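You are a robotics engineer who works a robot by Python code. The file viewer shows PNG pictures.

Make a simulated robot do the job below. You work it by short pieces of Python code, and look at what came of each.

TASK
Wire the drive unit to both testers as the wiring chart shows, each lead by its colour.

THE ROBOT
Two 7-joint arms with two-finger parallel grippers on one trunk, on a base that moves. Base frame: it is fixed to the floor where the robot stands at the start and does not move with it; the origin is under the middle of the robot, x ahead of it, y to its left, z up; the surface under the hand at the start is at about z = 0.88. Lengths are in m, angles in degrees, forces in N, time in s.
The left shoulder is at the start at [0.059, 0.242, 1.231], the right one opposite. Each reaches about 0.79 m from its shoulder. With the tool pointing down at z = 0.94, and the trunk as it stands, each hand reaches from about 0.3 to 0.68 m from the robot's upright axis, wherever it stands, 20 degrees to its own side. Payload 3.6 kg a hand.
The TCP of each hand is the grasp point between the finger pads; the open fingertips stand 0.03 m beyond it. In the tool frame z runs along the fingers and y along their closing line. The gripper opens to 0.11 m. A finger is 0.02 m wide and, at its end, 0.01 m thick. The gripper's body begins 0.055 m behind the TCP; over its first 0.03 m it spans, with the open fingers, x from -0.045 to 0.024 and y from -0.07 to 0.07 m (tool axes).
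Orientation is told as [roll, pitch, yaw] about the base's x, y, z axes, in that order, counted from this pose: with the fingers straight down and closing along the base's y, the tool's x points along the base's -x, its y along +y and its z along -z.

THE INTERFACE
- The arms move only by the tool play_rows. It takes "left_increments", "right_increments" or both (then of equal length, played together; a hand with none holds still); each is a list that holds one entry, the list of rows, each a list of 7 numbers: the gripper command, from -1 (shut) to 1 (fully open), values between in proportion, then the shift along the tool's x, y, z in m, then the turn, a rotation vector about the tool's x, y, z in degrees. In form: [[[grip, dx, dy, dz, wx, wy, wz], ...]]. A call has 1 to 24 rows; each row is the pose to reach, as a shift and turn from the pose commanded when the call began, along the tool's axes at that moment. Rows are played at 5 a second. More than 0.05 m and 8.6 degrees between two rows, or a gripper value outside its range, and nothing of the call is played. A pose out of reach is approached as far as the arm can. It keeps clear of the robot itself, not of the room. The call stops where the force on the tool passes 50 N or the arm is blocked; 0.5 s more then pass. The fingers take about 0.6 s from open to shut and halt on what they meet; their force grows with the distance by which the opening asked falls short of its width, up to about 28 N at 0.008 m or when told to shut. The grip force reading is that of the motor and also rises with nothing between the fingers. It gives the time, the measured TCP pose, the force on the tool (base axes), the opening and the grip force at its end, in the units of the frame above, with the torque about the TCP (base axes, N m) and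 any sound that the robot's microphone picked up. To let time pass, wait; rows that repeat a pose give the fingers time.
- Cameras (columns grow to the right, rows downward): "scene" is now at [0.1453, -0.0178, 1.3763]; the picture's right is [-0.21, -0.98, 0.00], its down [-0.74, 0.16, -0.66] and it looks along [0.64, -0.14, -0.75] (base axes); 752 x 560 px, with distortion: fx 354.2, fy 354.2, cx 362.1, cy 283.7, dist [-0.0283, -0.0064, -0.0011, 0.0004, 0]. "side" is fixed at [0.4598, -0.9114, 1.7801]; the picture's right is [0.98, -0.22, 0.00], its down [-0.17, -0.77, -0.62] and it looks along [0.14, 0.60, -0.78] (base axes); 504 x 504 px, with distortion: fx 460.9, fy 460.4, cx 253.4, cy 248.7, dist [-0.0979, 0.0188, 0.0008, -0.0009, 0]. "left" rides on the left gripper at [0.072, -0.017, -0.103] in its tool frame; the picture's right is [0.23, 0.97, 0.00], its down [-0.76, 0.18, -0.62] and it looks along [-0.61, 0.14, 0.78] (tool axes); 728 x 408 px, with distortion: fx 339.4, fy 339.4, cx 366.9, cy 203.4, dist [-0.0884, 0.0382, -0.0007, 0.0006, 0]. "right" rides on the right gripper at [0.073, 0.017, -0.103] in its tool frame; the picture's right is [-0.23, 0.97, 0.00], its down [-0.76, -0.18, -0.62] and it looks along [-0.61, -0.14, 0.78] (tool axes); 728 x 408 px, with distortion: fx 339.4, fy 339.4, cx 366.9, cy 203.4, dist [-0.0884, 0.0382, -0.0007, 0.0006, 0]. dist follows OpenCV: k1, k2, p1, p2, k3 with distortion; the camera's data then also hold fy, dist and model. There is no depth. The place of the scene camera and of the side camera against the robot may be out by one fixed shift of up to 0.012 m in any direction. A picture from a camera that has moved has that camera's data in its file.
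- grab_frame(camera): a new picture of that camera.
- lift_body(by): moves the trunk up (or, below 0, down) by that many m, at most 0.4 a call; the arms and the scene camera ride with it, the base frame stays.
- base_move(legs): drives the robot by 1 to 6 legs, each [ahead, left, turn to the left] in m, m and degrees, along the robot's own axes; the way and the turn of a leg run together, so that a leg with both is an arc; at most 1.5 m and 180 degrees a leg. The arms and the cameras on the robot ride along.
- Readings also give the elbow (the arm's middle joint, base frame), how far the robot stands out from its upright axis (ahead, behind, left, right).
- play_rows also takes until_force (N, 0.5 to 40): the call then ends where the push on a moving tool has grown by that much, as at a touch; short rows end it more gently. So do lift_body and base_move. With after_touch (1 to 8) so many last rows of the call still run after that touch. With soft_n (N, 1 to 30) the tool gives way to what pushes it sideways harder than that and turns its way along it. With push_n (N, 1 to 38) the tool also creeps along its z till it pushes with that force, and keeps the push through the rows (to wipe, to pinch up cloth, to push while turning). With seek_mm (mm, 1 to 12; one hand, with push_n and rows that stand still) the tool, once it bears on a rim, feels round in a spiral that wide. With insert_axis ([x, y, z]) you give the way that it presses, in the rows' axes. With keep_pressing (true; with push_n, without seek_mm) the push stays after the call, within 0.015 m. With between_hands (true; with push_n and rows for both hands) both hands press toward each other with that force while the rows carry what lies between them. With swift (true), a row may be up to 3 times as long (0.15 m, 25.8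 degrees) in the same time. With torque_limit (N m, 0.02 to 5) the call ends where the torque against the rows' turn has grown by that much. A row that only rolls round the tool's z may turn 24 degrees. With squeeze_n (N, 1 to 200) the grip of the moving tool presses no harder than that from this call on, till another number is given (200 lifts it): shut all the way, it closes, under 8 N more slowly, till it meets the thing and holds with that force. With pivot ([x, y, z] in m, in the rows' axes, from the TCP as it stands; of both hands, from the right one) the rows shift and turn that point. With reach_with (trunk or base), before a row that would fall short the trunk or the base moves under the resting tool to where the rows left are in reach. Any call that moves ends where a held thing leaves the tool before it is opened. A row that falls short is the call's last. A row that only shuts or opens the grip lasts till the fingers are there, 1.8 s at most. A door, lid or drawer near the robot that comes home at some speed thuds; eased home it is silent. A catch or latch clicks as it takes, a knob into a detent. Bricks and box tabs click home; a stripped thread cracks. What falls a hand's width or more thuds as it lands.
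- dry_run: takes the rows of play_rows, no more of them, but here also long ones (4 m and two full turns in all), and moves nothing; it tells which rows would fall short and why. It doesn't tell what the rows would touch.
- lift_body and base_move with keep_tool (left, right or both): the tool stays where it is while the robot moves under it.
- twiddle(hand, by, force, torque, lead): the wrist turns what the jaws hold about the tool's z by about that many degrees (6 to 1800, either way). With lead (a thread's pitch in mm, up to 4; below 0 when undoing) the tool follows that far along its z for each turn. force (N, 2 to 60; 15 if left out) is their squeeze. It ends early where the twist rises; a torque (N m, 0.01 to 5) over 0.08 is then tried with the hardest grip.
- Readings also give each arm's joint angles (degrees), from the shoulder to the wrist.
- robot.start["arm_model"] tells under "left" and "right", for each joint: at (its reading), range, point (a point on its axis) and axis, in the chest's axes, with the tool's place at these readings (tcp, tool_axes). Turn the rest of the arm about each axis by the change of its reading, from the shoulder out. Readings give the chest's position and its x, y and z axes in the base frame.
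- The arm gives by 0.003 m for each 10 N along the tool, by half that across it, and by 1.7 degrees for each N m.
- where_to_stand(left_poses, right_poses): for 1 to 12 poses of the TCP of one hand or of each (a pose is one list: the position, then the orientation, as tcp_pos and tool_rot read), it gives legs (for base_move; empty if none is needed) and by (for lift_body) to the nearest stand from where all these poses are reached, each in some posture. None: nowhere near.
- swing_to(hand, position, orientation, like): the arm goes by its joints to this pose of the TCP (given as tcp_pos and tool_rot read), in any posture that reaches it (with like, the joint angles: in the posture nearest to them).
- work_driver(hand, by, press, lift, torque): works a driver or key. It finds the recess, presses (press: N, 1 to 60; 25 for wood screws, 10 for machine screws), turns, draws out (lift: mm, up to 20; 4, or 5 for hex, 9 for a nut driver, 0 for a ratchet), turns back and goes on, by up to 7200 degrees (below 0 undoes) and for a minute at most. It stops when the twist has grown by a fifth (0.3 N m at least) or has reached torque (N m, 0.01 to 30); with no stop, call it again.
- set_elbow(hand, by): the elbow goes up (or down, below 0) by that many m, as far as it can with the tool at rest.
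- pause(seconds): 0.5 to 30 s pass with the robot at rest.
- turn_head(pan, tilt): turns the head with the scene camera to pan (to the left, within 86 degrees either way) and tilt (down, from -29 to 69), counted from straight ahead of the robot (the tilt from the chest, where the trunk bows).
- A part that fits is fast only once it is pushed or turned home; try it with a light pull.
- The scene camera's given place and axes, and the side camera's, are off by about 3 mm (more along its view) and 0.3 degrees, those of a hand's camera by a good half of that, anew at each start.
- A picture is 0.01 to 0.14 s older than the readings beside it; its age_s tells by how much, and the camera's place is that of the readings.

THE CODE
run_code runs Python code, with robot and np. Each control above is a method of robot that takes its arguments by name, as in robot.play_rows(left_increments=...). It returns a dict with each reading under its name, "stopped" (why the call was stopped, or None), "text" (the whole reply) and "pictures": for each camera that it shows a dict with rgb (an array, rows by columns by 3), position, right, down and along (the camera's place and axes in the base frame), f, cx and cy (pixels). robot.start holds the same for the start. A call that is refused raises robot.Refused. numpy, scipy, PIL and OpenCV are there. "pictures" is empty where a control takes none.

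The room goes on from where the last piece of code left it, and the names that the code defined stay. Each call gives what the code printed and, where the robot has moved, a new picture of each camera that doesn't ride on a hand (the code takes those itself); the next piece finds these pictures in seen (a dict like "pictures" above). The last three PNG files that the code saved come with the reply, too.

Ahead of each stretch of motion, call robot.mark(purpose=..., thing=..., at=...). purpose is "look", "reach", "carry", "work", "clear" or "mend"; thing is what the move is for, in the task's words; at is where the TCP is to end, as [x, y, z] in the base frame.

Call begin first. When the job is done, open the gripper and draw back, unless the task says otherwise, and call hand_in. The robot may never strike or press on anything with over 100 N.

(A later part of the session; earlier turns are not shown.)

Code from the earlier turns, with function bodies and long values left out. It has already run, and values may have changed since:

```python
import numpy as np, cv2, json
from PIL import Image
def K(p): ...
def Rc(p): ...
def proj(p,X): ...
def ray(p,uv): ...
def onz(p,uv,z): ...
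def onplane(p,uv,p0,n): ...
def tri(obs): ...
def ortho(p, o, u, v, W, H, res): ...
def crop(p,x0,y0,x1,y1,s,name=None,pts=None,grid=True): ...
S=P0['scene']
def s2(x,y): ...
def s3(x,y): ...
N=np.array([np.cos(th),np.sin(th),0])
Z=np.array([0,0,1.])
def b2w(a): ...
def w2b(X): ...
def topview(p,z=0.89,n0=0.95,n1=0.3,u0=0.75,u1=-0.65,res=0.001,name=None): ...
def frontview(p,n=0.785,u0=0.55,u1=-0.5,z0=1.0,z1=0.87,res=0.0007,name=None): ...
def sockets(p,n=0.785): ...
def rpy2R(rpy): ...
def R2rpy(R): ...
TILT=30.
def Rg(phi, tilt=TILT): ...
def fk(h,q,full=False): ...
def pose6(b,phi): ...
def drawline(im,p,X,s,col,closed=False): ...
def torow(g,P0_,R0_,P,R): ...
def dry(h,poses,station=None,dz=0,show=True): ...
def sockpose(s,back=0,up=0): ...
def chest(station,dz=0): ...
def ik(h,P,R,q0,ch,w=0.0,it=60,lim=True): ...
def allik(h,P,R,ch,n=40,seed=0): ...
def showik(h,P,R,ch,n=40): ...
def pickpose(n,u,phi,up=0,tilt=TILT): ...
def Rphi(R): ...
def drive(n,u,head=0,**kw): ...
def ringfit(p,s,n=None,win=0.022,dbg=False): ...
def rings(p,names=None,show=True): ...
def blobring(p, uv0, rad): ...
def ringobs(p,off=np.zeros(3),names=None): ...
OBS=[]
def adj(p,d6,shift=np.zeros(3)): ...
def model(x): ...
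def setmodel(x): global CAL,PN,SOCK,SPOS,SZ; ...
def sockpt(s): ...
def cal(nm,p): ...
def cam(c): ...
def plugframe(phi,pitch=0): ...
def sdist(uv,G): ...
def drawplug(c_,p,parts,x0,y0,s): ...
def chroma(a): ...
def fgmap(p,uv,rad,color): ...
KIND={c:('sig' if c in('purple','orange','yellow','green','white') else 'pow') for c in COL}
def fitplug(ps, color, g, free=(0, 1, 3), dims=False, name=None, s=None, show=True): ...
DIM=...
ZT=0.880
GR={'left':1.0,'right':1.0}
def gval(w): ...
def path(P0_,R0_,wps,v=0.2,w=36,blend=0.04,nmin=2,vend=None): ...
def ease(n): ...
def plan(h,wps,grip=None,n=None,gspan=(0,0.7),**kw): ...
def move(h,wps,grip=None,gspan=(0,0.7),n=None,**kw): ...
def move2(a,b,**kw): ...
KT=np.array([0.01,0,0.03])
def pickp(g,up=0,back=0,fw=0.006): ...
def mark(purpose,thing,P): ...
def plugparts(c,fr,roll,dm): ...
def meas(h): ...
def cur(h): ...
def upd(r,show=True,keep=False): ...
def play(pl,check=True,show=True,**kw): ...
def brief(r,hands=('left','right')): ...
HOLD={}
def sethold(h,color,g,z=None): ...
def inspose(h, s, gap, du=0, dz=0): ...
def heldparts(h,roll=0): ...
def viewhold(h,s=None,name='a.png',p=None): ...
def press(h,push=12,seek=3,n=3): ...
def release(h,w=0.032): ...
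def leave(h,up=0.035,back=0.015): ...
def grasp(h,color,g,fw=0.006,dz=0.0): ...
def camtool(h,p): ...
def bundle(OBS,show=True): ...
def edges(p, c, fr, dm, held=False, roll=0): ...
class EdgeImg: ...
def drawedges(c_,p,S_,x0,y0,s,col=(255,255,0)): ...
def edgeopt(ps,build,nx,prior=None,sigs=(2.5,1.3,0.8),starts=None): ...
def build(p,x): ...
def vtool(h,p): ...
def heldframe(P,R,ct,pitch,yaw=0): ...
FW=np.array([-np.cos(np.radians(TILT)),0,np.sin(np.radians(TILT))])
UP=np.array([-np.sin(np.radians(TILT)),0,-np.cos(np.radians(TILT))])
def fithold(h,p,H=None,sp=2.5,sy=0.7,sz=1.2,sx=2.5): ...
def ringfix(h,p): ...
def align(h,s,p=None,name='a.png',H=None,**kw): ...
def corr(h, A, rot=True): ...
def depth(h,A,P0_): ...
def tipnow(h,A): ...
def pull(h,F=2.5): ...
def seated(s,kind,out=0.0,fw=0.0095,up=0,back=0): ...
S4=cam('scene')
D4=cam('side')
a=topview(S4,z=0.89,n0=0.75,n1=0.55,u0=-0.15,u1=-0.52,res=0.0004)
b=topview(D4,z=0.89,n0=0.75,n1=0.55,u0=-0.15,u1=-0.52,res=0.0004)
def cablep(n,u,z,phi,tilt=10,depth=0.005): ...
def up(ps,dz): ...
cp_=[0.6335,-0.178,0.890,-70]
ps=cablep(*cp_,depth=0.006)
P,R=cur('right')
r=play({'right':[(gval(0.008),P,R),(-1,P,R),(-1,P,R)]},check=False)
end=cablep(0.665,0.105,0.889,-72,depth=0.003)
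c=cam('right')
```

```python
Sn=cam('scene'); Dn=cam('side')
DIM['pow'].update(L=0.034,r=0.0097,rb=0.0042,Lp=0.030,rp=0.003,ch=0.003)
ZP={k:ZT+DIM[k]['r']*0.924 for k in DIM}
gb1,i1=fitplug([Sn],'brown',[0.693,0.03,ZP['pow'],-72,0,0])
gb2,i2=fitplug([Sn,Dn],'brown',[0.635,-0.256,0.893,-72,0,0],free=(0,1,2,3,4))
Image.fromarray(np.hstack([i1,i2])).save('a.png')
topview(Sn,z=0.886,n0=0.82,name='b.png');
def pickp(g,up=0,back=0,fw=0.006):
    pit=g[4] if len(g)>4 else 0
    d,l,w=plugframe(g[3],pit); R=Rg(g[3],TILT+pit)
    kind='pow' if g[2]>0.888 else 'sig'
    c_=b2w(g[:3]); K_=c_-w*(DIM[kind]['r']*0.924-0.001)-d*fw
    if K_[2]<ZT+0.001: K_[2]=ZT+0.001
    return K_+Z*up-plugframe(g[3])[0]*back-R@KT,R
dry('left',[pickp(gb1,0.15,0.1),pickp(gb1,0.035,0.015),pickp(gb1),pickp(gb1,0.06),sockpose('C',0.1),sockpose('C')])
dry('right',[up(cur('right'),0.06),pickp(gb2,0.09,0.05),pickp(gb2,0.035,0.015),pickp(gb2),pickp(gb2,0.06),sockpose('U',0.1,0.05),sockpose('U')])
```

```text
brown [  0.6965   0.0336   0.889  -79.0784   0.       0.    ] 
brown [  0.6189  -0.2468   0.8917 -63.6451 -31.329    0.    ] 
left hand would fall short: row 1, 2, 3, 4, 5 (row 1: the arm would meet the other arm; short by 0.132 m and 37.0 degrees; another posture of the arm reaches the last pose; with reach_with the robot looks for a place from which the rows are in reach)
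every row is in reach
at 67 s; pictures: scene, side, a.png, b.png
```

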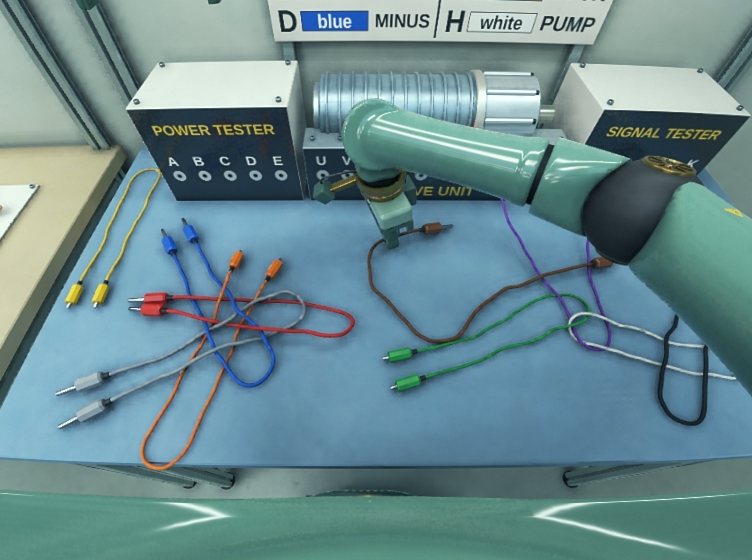

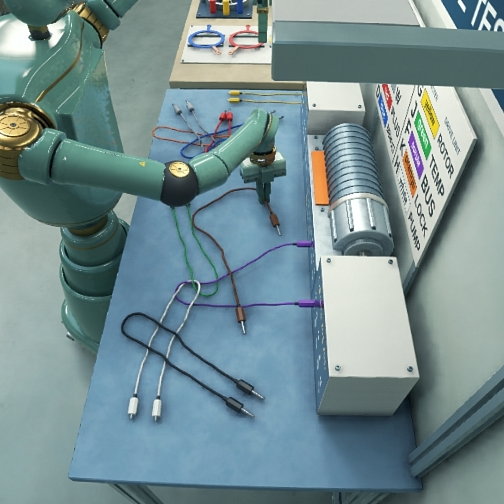

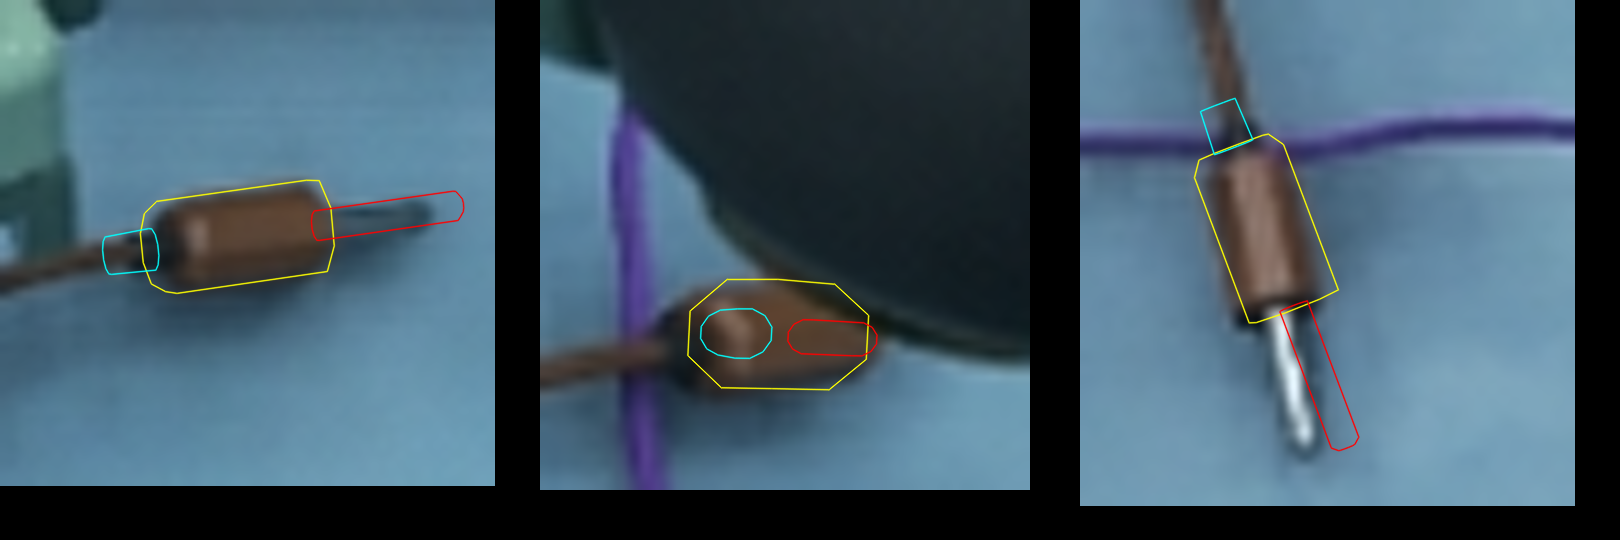

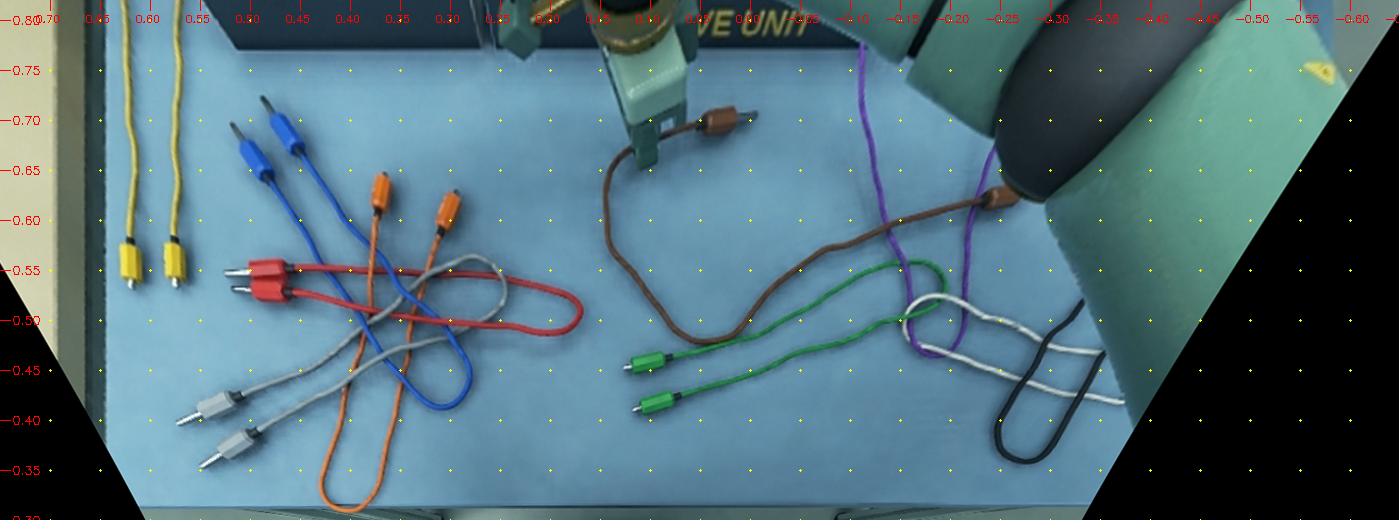

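```python
gb1=np.array([0.696,0.032,ZP['pow'],-79,0,0]); gb2=np.array([0.622,-0.25,0.893,-78,-12,0])
OPENP=gval(0.038)
a=dict(wps=[pickp(gb1,0.2,0.16),pickp(gb1,0.05,0.03)],grip=OPENP,v=0.2,w=40)
b=dict(wps=[up(cur('right'),0.07),pickp(gb2,0.10,0.06),pickp(gb2,0.04,0.015)],grip=OPENP,v=0.2,w=40,gspan=(0.2,0.8))
def dry2(a,b):
    n=max(len(plan('left',**a)),len(plan('right',**b))); n_=min(n,24)
    pl={'left':plan('left',n=n_,**a),'right':plan('right',n=n_,**b)}
    print(n,robot.dry_run(**{h+'_increments':[[torow(g,*cur(h),P,R) for g,P,R in rows]] for h,rows in pl.items()})['text'])
dry2(a,b)
```

```text
17 every row is in reach
at 67 s; pictures: scene, side
```

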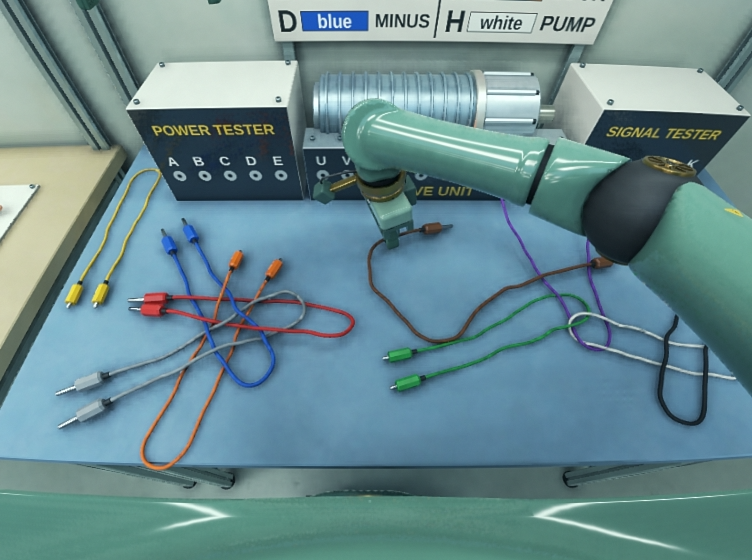

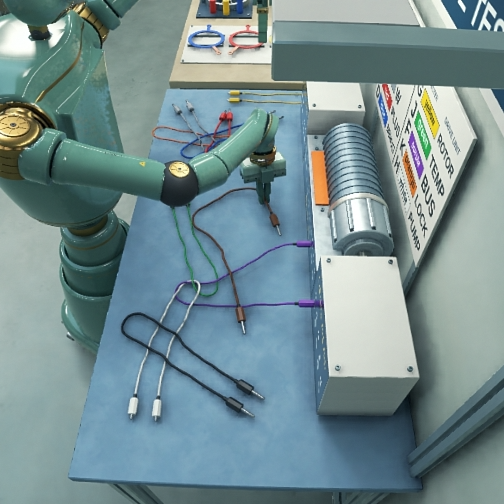

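```python
mark('clear','brown lead',up(cur('right'),0.07)[0]); release('right',0.02)
mark('reach',"brown lead's plugs",pickp(gb2)[0])
move2(a,b)
cl=cam('left'); cr=cam('right'); Sn=cam('scene'); Dn=cam('side')
Image.fromarray(np.vstack([crop(cl,150,0,560,250,2.5),crop(cr,150,0,560,250,2.5)])).save('a.png')
def fitedge(ps,color,g,free=(0,1,3),name=None,dims=False,rolls=(0,),show=True,pw=0.002,sigs=(2.5,1.3,0.8)):
    g=np.array(g,float); sc=np.array([.001,.001,.001,2,2,8]); free=list(free); dm0=DIM[KIND[color]]
    def un(x):
        gg=g.copy(); gg[free]+=x[:len(free)]*sc[free]; dm=dict(dm0)
        if dims: dm['L']+=x[-3]*.001; dm['r']+=x[-2]*.0003; dm['Lp']+=x[-1]*.001
        return gg,dm
    def build(p,x):
        gg,dm=un(x); return edges(p,b2w(gg[:3]),plugframe(gg[3],gg[4]),dm,roll=gg[5])
    nx=len(free)+3*dims
    x,s=edgeopt(ps,build,nx,lambda x:pw*(x**2).sum()/9,sigs=sigs); gg,dm=un(x); ims=[]
    for p in ps:
        c_=b2w(gg[:3]); uv=proj(p,c_)[0]; rad=0.045*p['f']/np.linalg.norm(c_-p['position']); ss=max(1,int(260/rad)); x0,y0=max(0,int(uv[0]-rad)),max(0,int(uv[1]-rad))
        im=crop(p,x0,y0,uv[0]+rad,uv[1]+rad,ss,grid=False); drawedges(im,p,build(p,x),x0,y0,ss)
        o=np.zeros((530,530,3),np.uint8); o[:im.shape[0],:im.shape[1]]=im[:530,:530]; ims.append(o)
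    im=np.hstack(ims)
    if name: Image.fromarray(im).save(name)
    if show: print(color,'edge',np.round(gg,4),'score %.2f'%s,{k:round(dm[k],4) for k in('L','r','Lp')} if dims else '')
    return gg,im
g_,_=fitplug([cl],'brown',gb1); gb1,i1=fitedge([cl,Sn],'brown',g_,free=(0,1,2,3,4,5),dims=True)
g_,_=fitplug([cr],'brown',gb2); gb2,i2=fitedge([cr,Sn],'brown',g_,free=(0,1,2,3,4,5))
Image.fromarray(np.vstack([i1,i2])).save('b.png')
```

```text
t 71.3
  left [0.6875 0.0733 0.9627] phi/pitch [-79.   -0.1] F [-0.3 -0.5 -0.2] w 0.0378 g 0.1 q [ 72   3 -68  63  96 -82  -4] el [0.48 0.38 1.11]
  right [ 0.6171 -0.2278  0.9568] phi/pitch [-78. -12.] F [0.3 0.8 0. ] w 0.038 g 0.0 q [  97   56 -108   99  102  -99  154] el [ 0.38 -0.34  1.23]
brown [  0.7471  -0.1532   0.889  -67.4263   0.       0.    ] 
brown edge [  0.7588  -0.1518   0.8986 -90.9762  -0.8635   2.5377] score 0.60 {'L': np.float64(0.0398), 'r': np.float64(0.0017), 'Lp': np.float64(0.0295)}
brown [  0.6203  -0.242    0.893  -77.4354 -12.       0.    ] 
brown edge [  0.6203  -0.2447   0.8889 -76.882  -10.1956  -0.2672] score 0.89
at 71 s; pictures: scene, side, a.png, b.png
```

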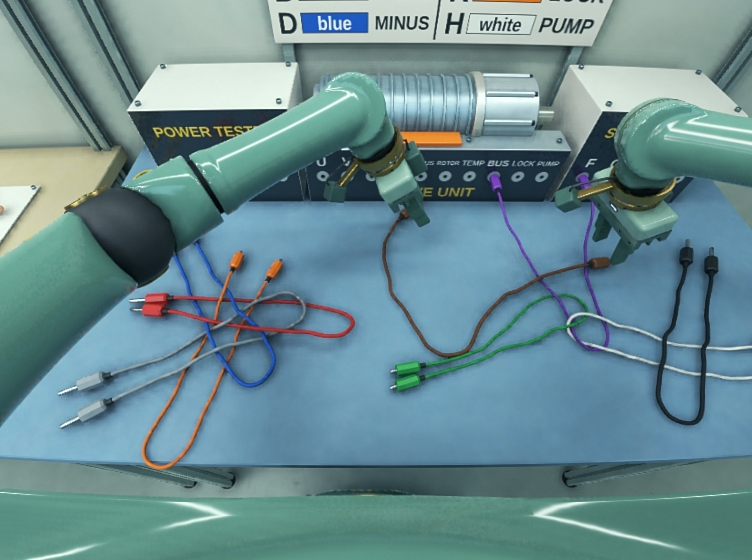

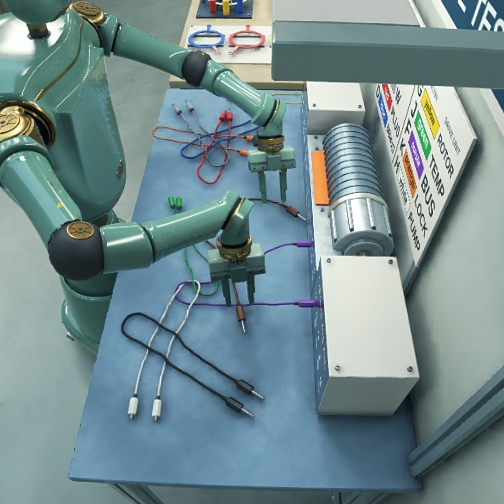

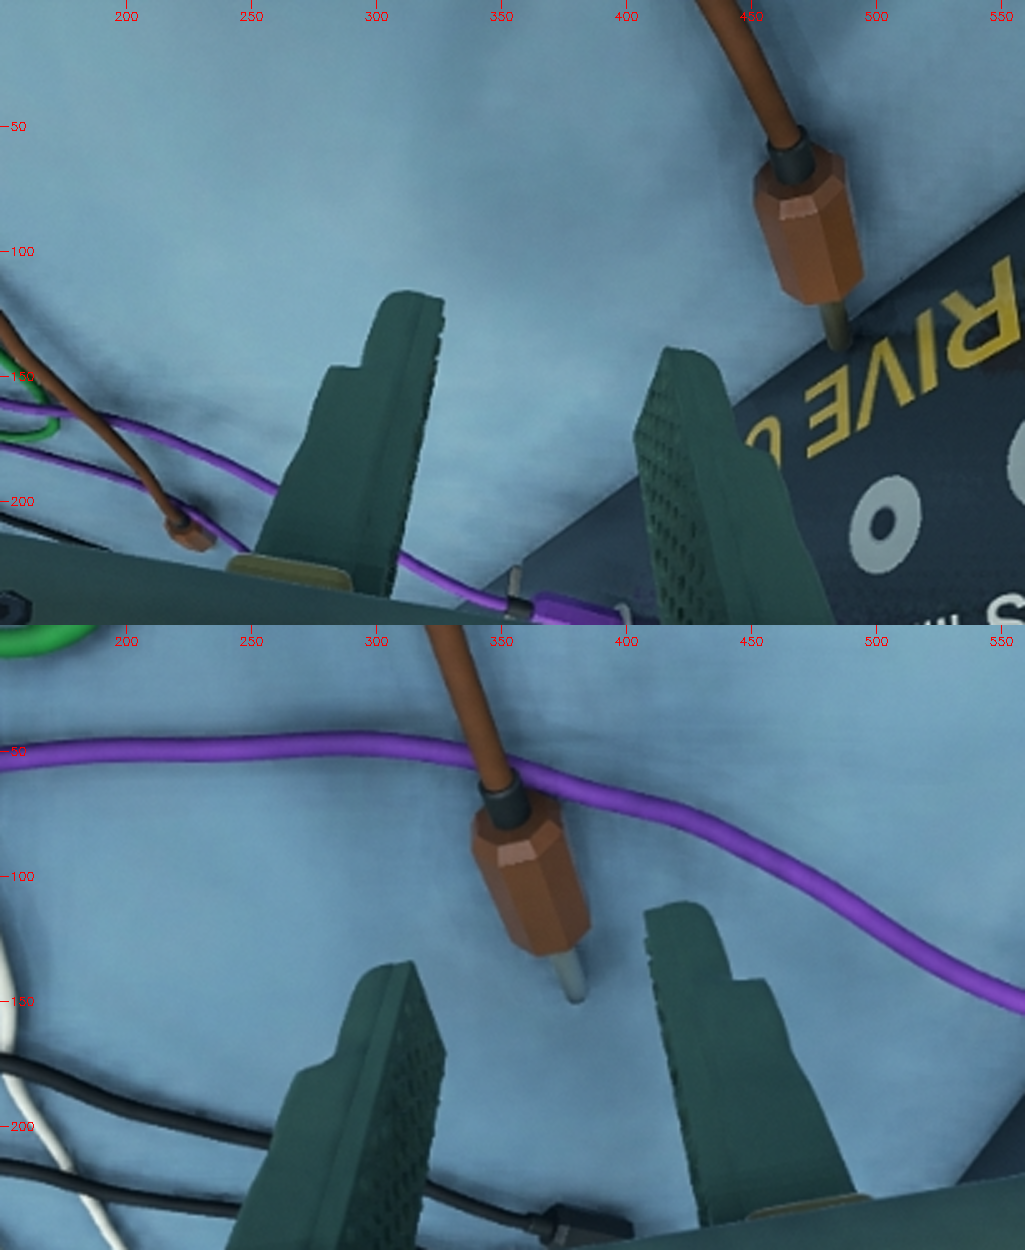

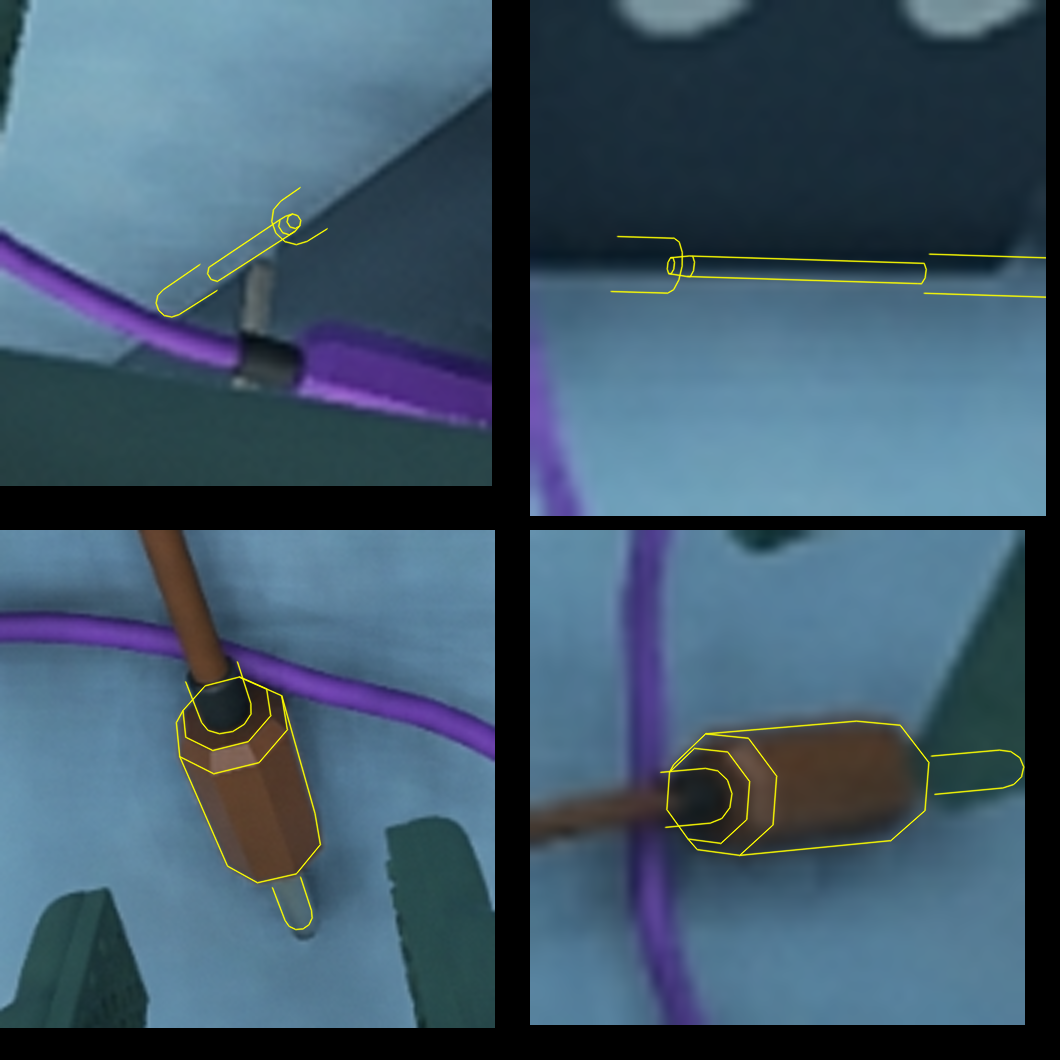

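```python
def seed(p,rear,front,z):
    a=w2b(onz(p,rear,z)); b=w2b(onz(p,front,z)); d=(b-a)/np.linalg.norm(b-a)
    return a,b,np.degrees(np.arctan2(d[1],d[0]))
print(seed(cl,(466,64),(485,139),ZP['pow']))
a_,b_,ph=seed(cl,(466,64),(485,139),ZP['pow']); d=(b_-a_)/np.linalg.norm(b_-a_)
g_=np.r_[a_+d*0.018,ph,0,0]
gb1,i1=fitedge([cl,Dn],'brown',g_,free=(0,1,3,4,5))
gb1,i1=fitedge([cl],'brown',gb1,free=(0,1,3,4,5),dims=True)
g_=np.array([0.6203,-0.2447,0.8915,-77,-12,0])
gb2,i2=fitedge([cr],'brown',g_,free=(0,1,3,4,5),dims=True)
Image.fromarray(np.hstack([i1,i2])).save('b.png')
o=ringobs(cl); print(o.keys()); OBS.append(('left',cl['raw'],o))
crop(cl,0,0,728,408,2,'a.png');
```

```text
(array([0.7268, 0.0849, 0.889 ]), array([0.7757, 0.0399, 0.889 ]), np.float64(-42.602232227586256))
brown edge [  0.7403   0.0725   0.889  -44.1922  -4.1128  -9.7583] score 0.92 
brown edge [  0.7408   0.0725   0.889  -42.4824  -1.872   -1.9816] score 0.90 {'L': np.float64(0.0331), 'r': np.float64(0.0094), 'Lp': np.float64(0.0257)}
brown edge [  0.6204  -0.2427   0.8915 -76.4194  -9.2781  -5.3069] score 0.90 {'L': np.float64(0.0334), 'r': np.float64(0.0098), 'Lp': np.float64(0.0327)}
dict_keys(['PLUS', 'MINUS'])
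at 71 s; pictures: b.png, a.png
```

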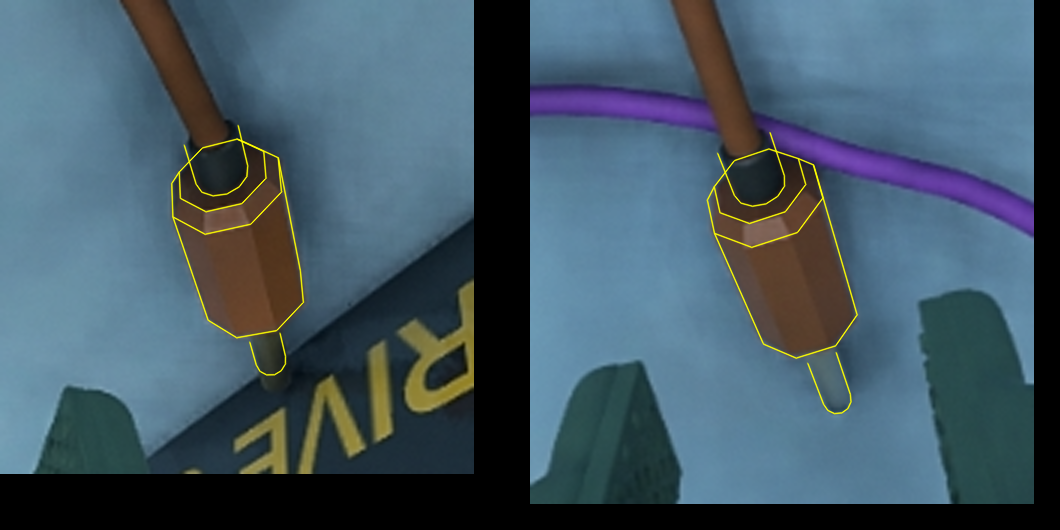

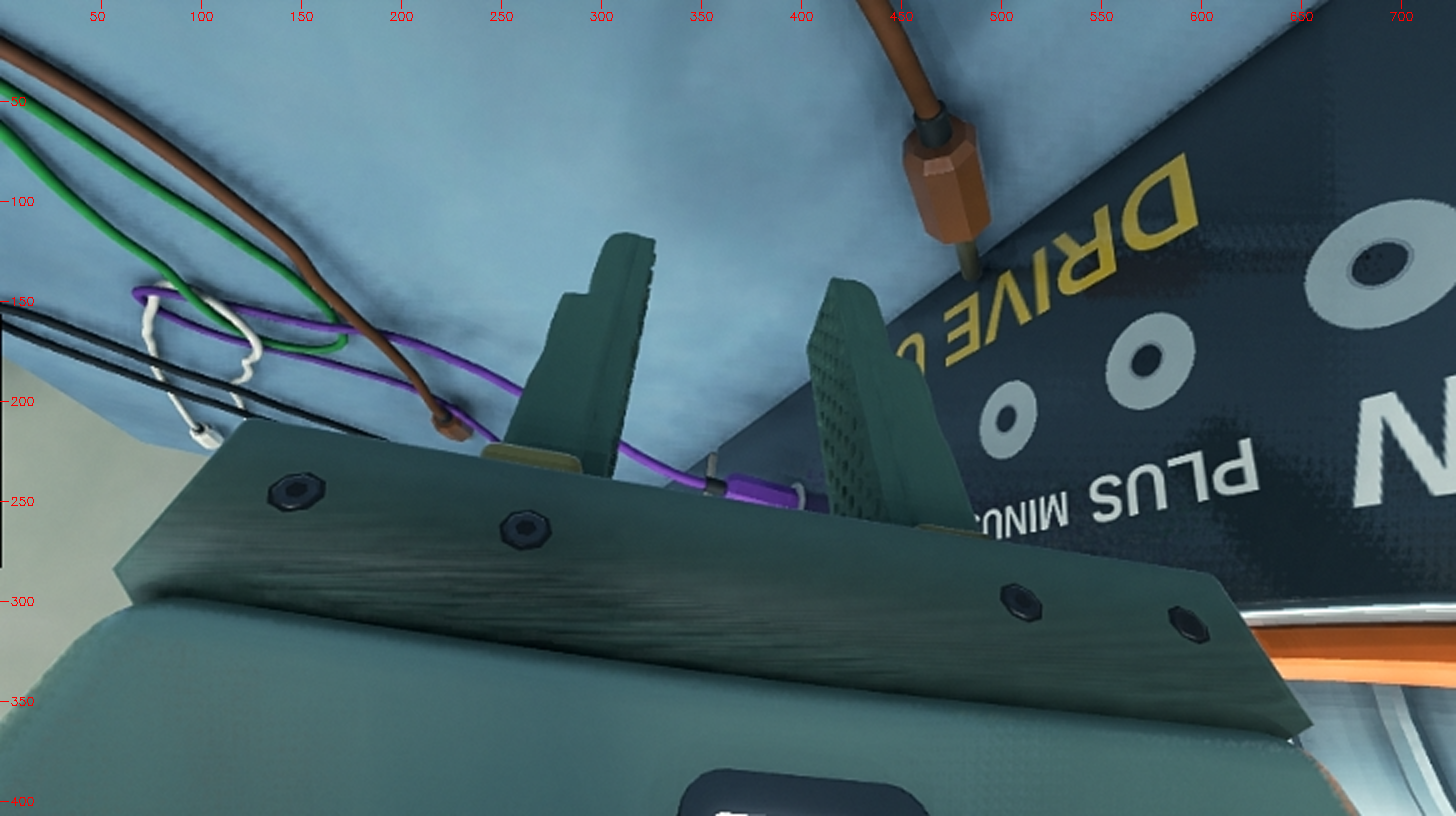

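```python
DIM['pow'].update(L=0.033,r=0.0095,Lp=0.031); ZP={k:ZT+DIM[k]['r']*0.924 for k in DIM}
gb1=np.array([0.7408,0.0725,ZP['pow'],-40,0,0]); gb2=np.array([0.6204,-0.2427,0.8915,-76.4,-9.3,0])
def sethold(h,color,g):
    P,R=meas(h); k=KIND[color]; ct=R.T@(b2w(g[:3])-P); ct[1]=0
    HOLD[h]=dict(color=color,c=ct,pitch=0.,kind=k); print(h,'hold fwd/up',round(ct@FW,4),round(ct@UP,4))
def shut(items):
    pl={}
    for h,color,g in items:
        P,R=cur(h); w0=(GR[h]+1)*0.055; wp=DIM[KIND[color]]['r']*1.85
        pl[h]=[(gval((w0+wp)/2),P,R),(-1,P,R),(-1,P,R)]
    r=play(pl,check=False)
    for h,color,g in items:
        sethold(h,color,g); wp=DIM[KIND[color]]['r']*1.85
        if abs(r[h+'_gripper_width']-(wp-0.001))>0.002: raise RuntimeError('odd width')
    return r
mark('reach',"brown lead's plugs",pickp(gb1)[0])
move2(dict(wps=[pickp(gb1,0.035,0.02),pickp(gb1,0.012,0.003)],grip=gval(0.031),v=0.1),dict(wps=[pickp(gb2,0.012,0)],grip=gval(0.034),v=0.1))
r=move2(dict(wps=[pickp(gb1)],v=0.03),dict(wps=[pickp(gb2)],v=0.03),until_force=5)
cl=cam('left'); cr=cam('right')
Image.fromarray(np.hstack([crop(cl,250,40,480,240,3.5),crop(cr,250,40,480,240,3.5)])).save('a.png')
```

```text
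t 74.3
  left [0.7294 0.083  0.9246] phi/pitch [-40.3  -0. ] F [-0.   0.4  0. ] w 0.0309 g 0.1 q [ 70   1 -73  60  71 -72  37] el [0.47 0.37 1.1 ]
  right [ 0.6188 -0.2351  0.9291] phi/pitch [-76.7  -9.4] F [ 0.4 -0.7  0.4] w 0.0341 g 0.0 q [  93   55 -109   97   96  -96  154] el [ 0.38 -0.33  1.21]
t 75.6
  left [0.7311 0.081  0.9118] phi/pitch [-40.3  -0. ] F [-0.1 -0.9 -0.2] w 0.0309 g 0.1 q [ 69   0 -73  57  70 -70  36] el [0.47 0.36 1.1 ]
  right [ 0.6183 -0.2347  0.9154] phi/pitch [-76.4  -9.5] F [0.3 0.1 0.2] w 0.0342 g 0.4 q [  92   54 -109   96   94  -94  153] el [ 0.39 -0.33  1.21]
at 76 s; pictures: scene, side, a.png
```

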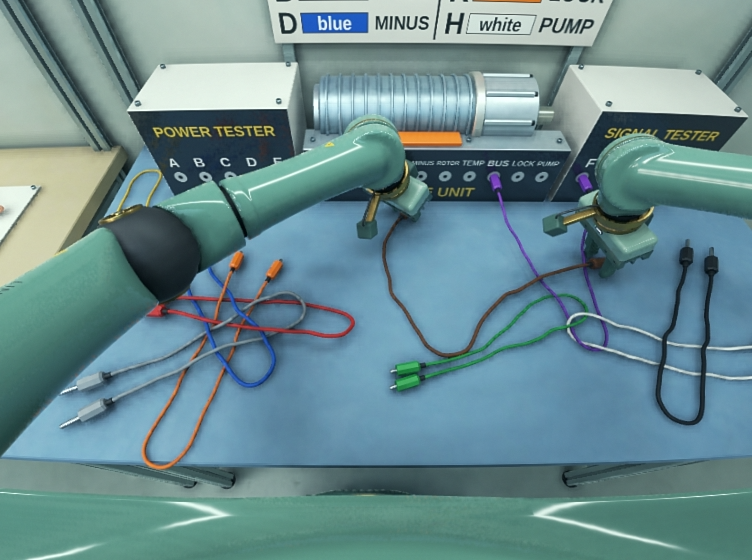

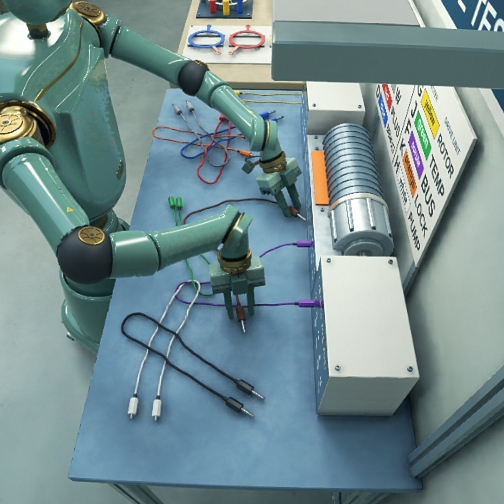

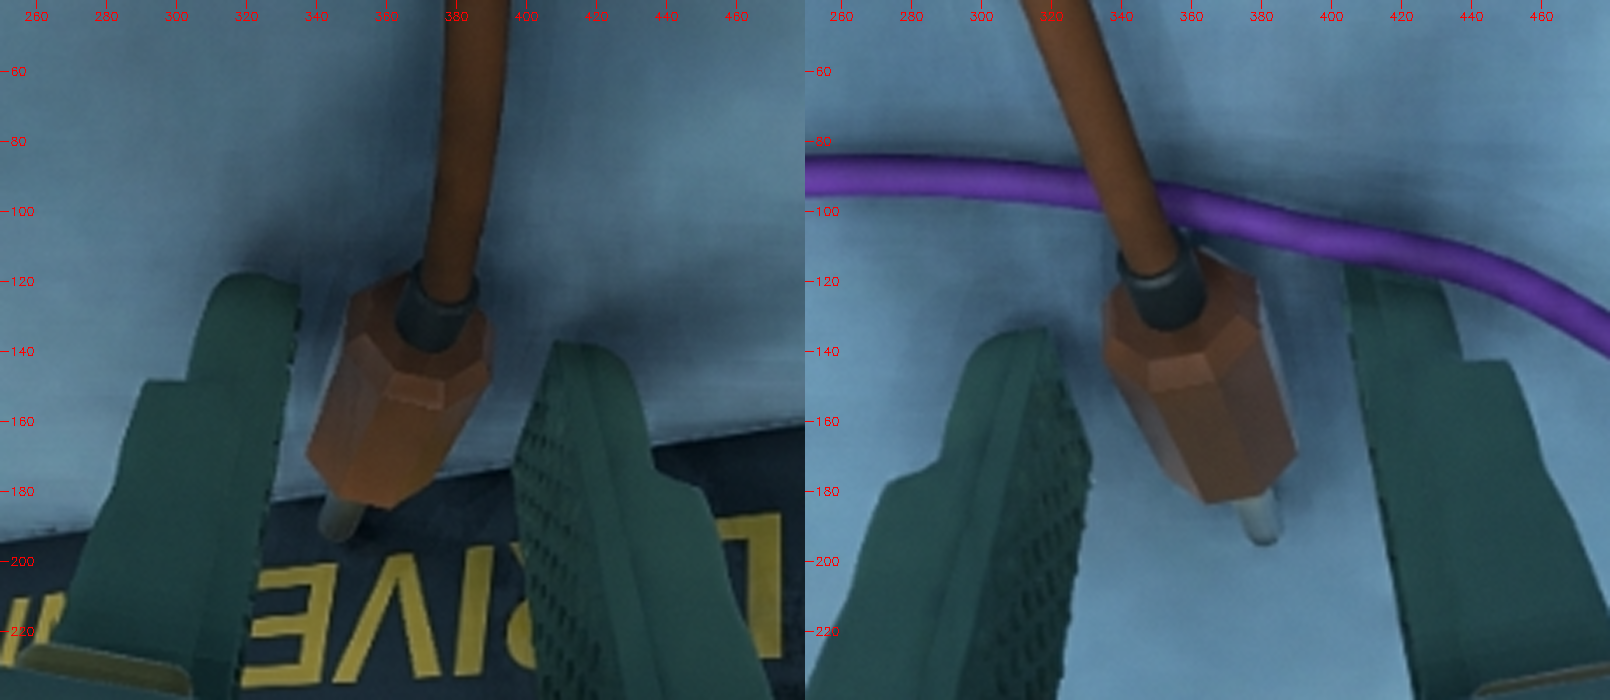

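```python
shut([('left','brown',gb1),('right','brown',gb2)])
def holdpose(h,n,u,z,phi=0):
    R=Rg(phi); return b2w([n,u,z])-R@HOLD[h]['c'],R
Pl,Rl=cur('left'); Pr,Rr=cur('right')
a=dict(wps=[(Pl+Z*0.06-N*0.035,Rl),holdpose('left',0.69,0.25,1.0,-10),inspose('left','C',0.035,dz=0.01),inspose('left','C',0.008)],v=0.16)
b=dict(wps=[(Pr+Z*0.08,Rr),holdpose('right',0.66,-0.12,1.01,-40),holdpose('right',0.68,0.06,0.99,0)],v=0.16)
dry2(a,b)
mark('carry','brown lead to C',a['wps'][-1][0])
move2(a,b)
A=align('left','C',sy=2)
OBS.append(('left',A['p']['raw']['raw'] if 'raw' in A['p']['raw'] else A['p']['raw'],ringobs(A['p'])))
```

```text
t 77.1
  left [0.7309 0.081  0.9118] phi/pitch [-40.2  -0.1] F [-3.6 -0.2  0.6] w 0.0168 g 28.1 q [ 69  -1 -73  57  70 -70  36] el [0.47 0.36 1.1 ]
  right [ 0.6185 -0.2338  0.9157] phi/pitch [-76.4  -9.5] F [-0.  -0.3  0.2] w 0.0169 g 27.2 q [  92   54 -109   96   95  -94  153] el [ 0.39 -0.33  1.21]
left hold fwd/up 0.0131 -0.023
right hold fwd/up 0.0129 -0.0224
15 every row is in reach
t 80.5
  left [0.7039 0.3952 0.9645] phi/pitch [0.4 0.2] F [ 0.6 -0.7 -0.7] w 0.0168 g 28.5 q [ 66  45 -67 100  72 -89  78] el [0.4  0.6  1.12]
  right [0.666  0.0613 1.0134] phi/pitch [-0.  -0.1] F [-0.9  0.5  0.2] w 0.0169 g 28.2 q [ 95  28 -98 104  84 -92 110] el [ 0.48 -0.21  1.22]
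rings ['A', 'D', 'E', 'U'] shift [-2.4 -0.   0.7] res 0.21
held: fwd 0.0148 up -0.0235 lat -0.0001 pitch -0.8 yaw -0.3 score 0.78
socket - tip [gap,u,z] mm [12.9 -1.3  0. ] plug yaw/pitch [-0.  -0.7]
at 80 s; pictures: scene, side, a.png
```

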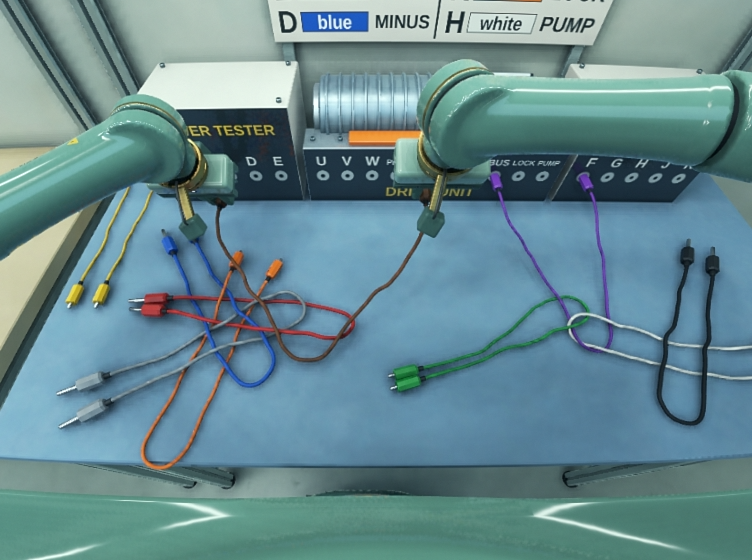

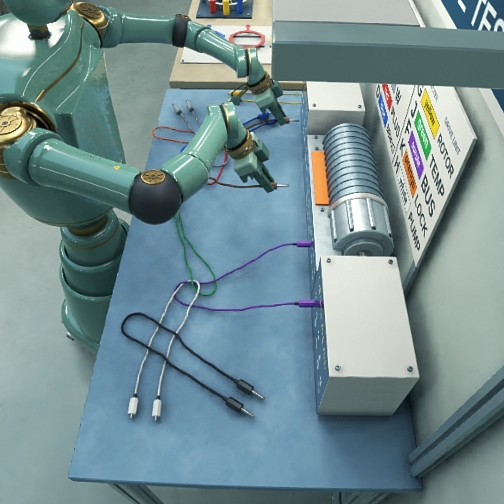

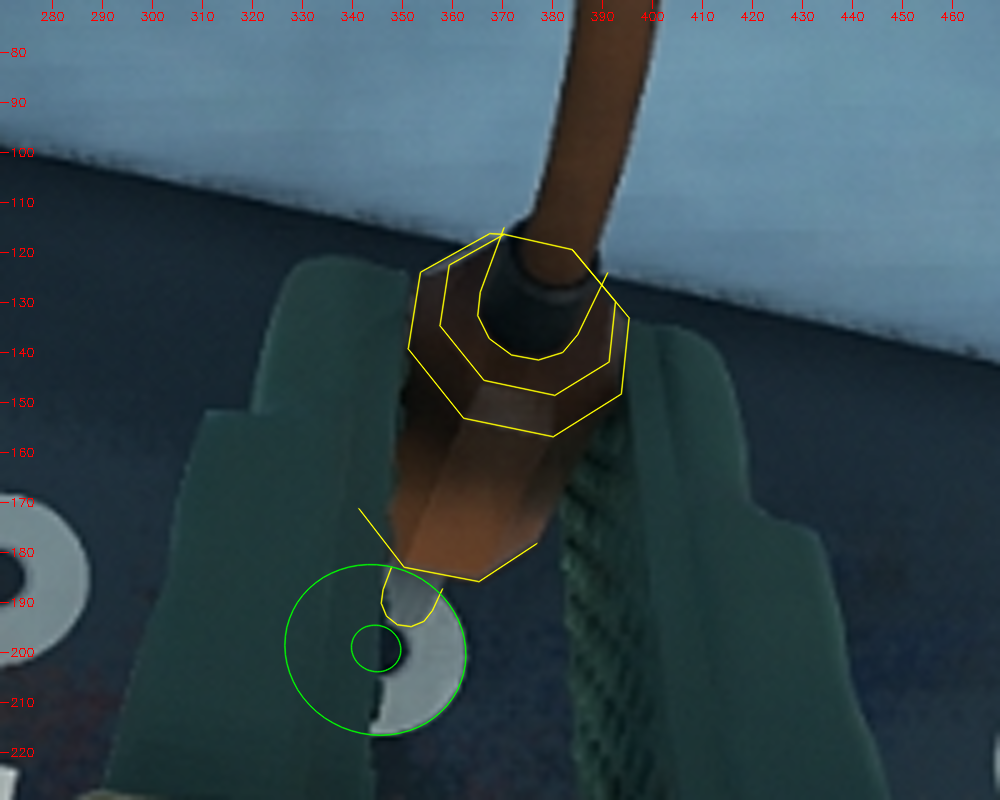

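```python
h='left'; P,R=corr(h,A,rot=True); T0=tipnow(h,A); gap=A['e'][0]
mark('work','brown plug into C',P+N*(gap+0.031))
r=play({h:[(-1,P+N*s,R) for s in np.r_[0.002,np.arange(0.005,gap+0.036,0.003)]]},until_force=5)
print('depth',depth(h,A,T0)); B=align(h,'C',H=A['H'],sy=2)
```

```text
t 83.1
  left [0.7284 0.3926 0.9634] phi/pitch [0.6 0.9] F [2.6 1.  0.7] w 0.0169 g 27.7 q [ 67  42 -66  94  71 -87  75] el [0.41 0.58 1.12]
  > stopped in row 10 (left hand): the force on the tool changed by as much as was asked; the commanded pose now lies on the row's line, as far along as the tool got
depth 0.01181253993324025
rings ['A', 'D', 'E'] shift [-2.3 -1.   1.6] res 0.08
held: fwd 0.0159 up -0.0227 lat 0.0001 pitch 3.3 yaw 0.4 score 0.71
socket - tip [gap,u,z] mm [-13.1  -0.7  -4.9] plug yaw/pitch [0.7 4.2]
at 83 s; pictures: scene, side, a.png
```

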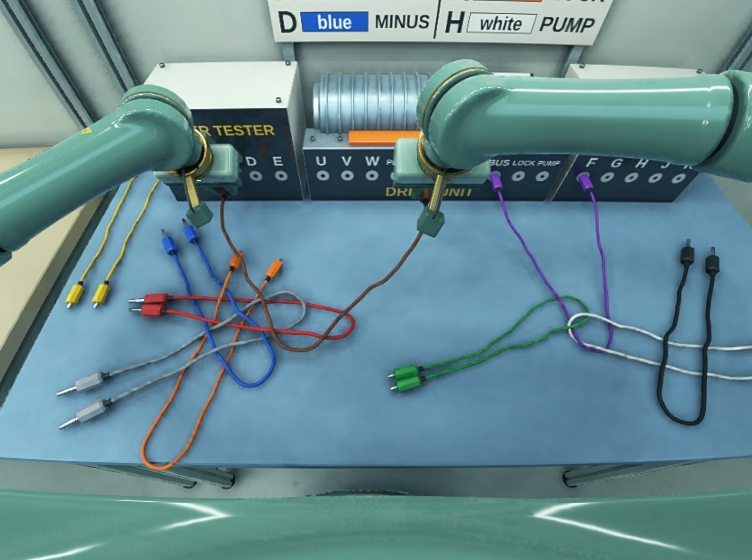

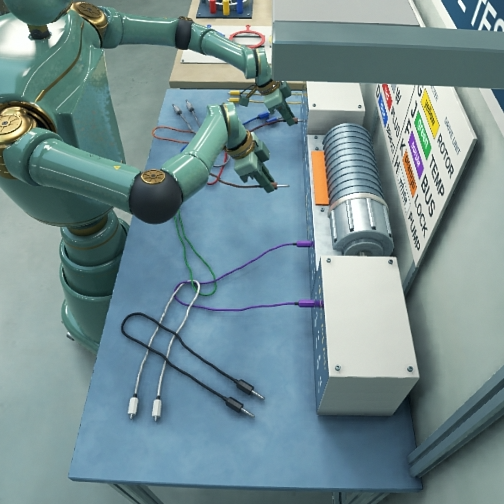

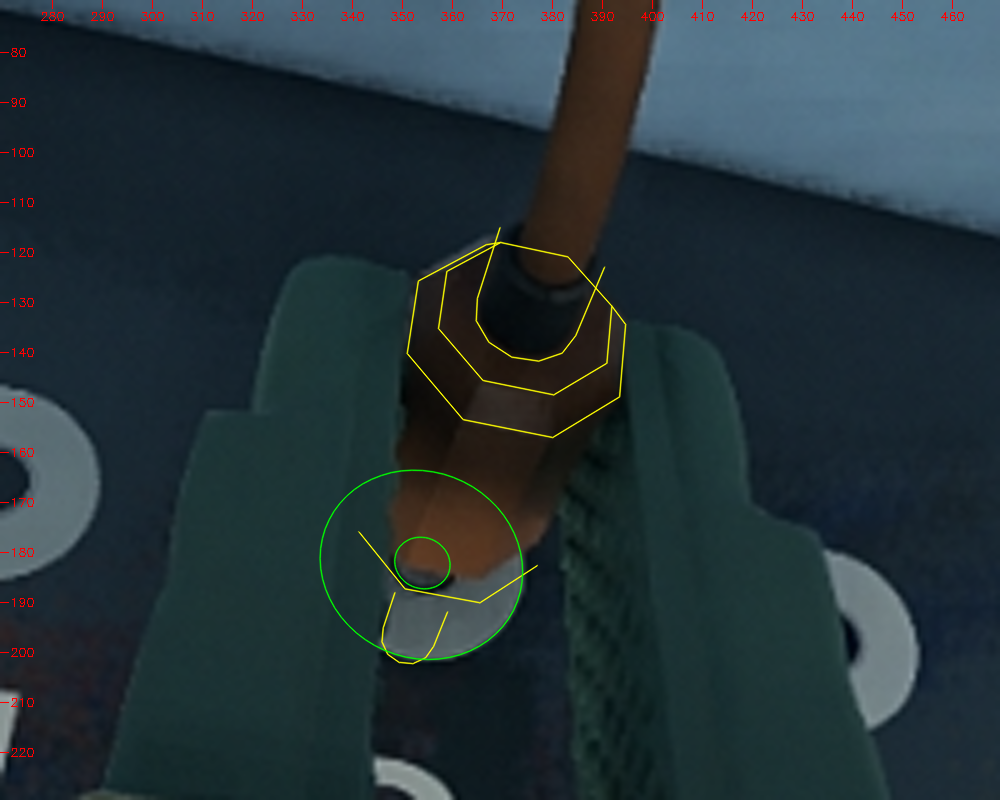

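```python
P,R=cur(h)
r=play({h:[(-1,P+N*s,R) for s in np.r_[np.arange(0.003,0.019,0.003),np.arange(0.020,0.030,0.002)]]},until_force=24)
print('depth',depth(h,A,T0))
def look(h,s,H,name='a.png'):
    p=ringfix(h,cam(h)); x0,y0=(270,70); im=crop(p,x0,y0,x0+200,y0+160,5); dm=dict(DIM[H['kind']],Lp=0.002)
    drawedges(im,p,edges(p,sockpt(s)-N*(dm['L']/2+0.0008),plugframe(0.14),dm,True),x0,y0,5); Image.fromarray(im).save(name); return p
p=look(h,'C',A['H'])
```

```text
t 86.0
  left [0.7453 0.3925 0.9659] phi/pitch [ 0.3 -0.1] F [-9.3  1.9  4.2] w 0.0169 g 27.9 q [ 68  39 -66  88  72 -86  71] el [0.42 0.56 1.12]
  > heard: snap
  > stopped in row 11 (left hand): the force on the tool changed by as much as was asked; the commanded pose now lies on the row's line, as far along as the tool got
depth 0.028352972300934934
rings ['A', 'D', 'E'] shift [-3.4 -0.7  0.7] res 0.14
at 86 s; pictures: scene, side, a.png
```

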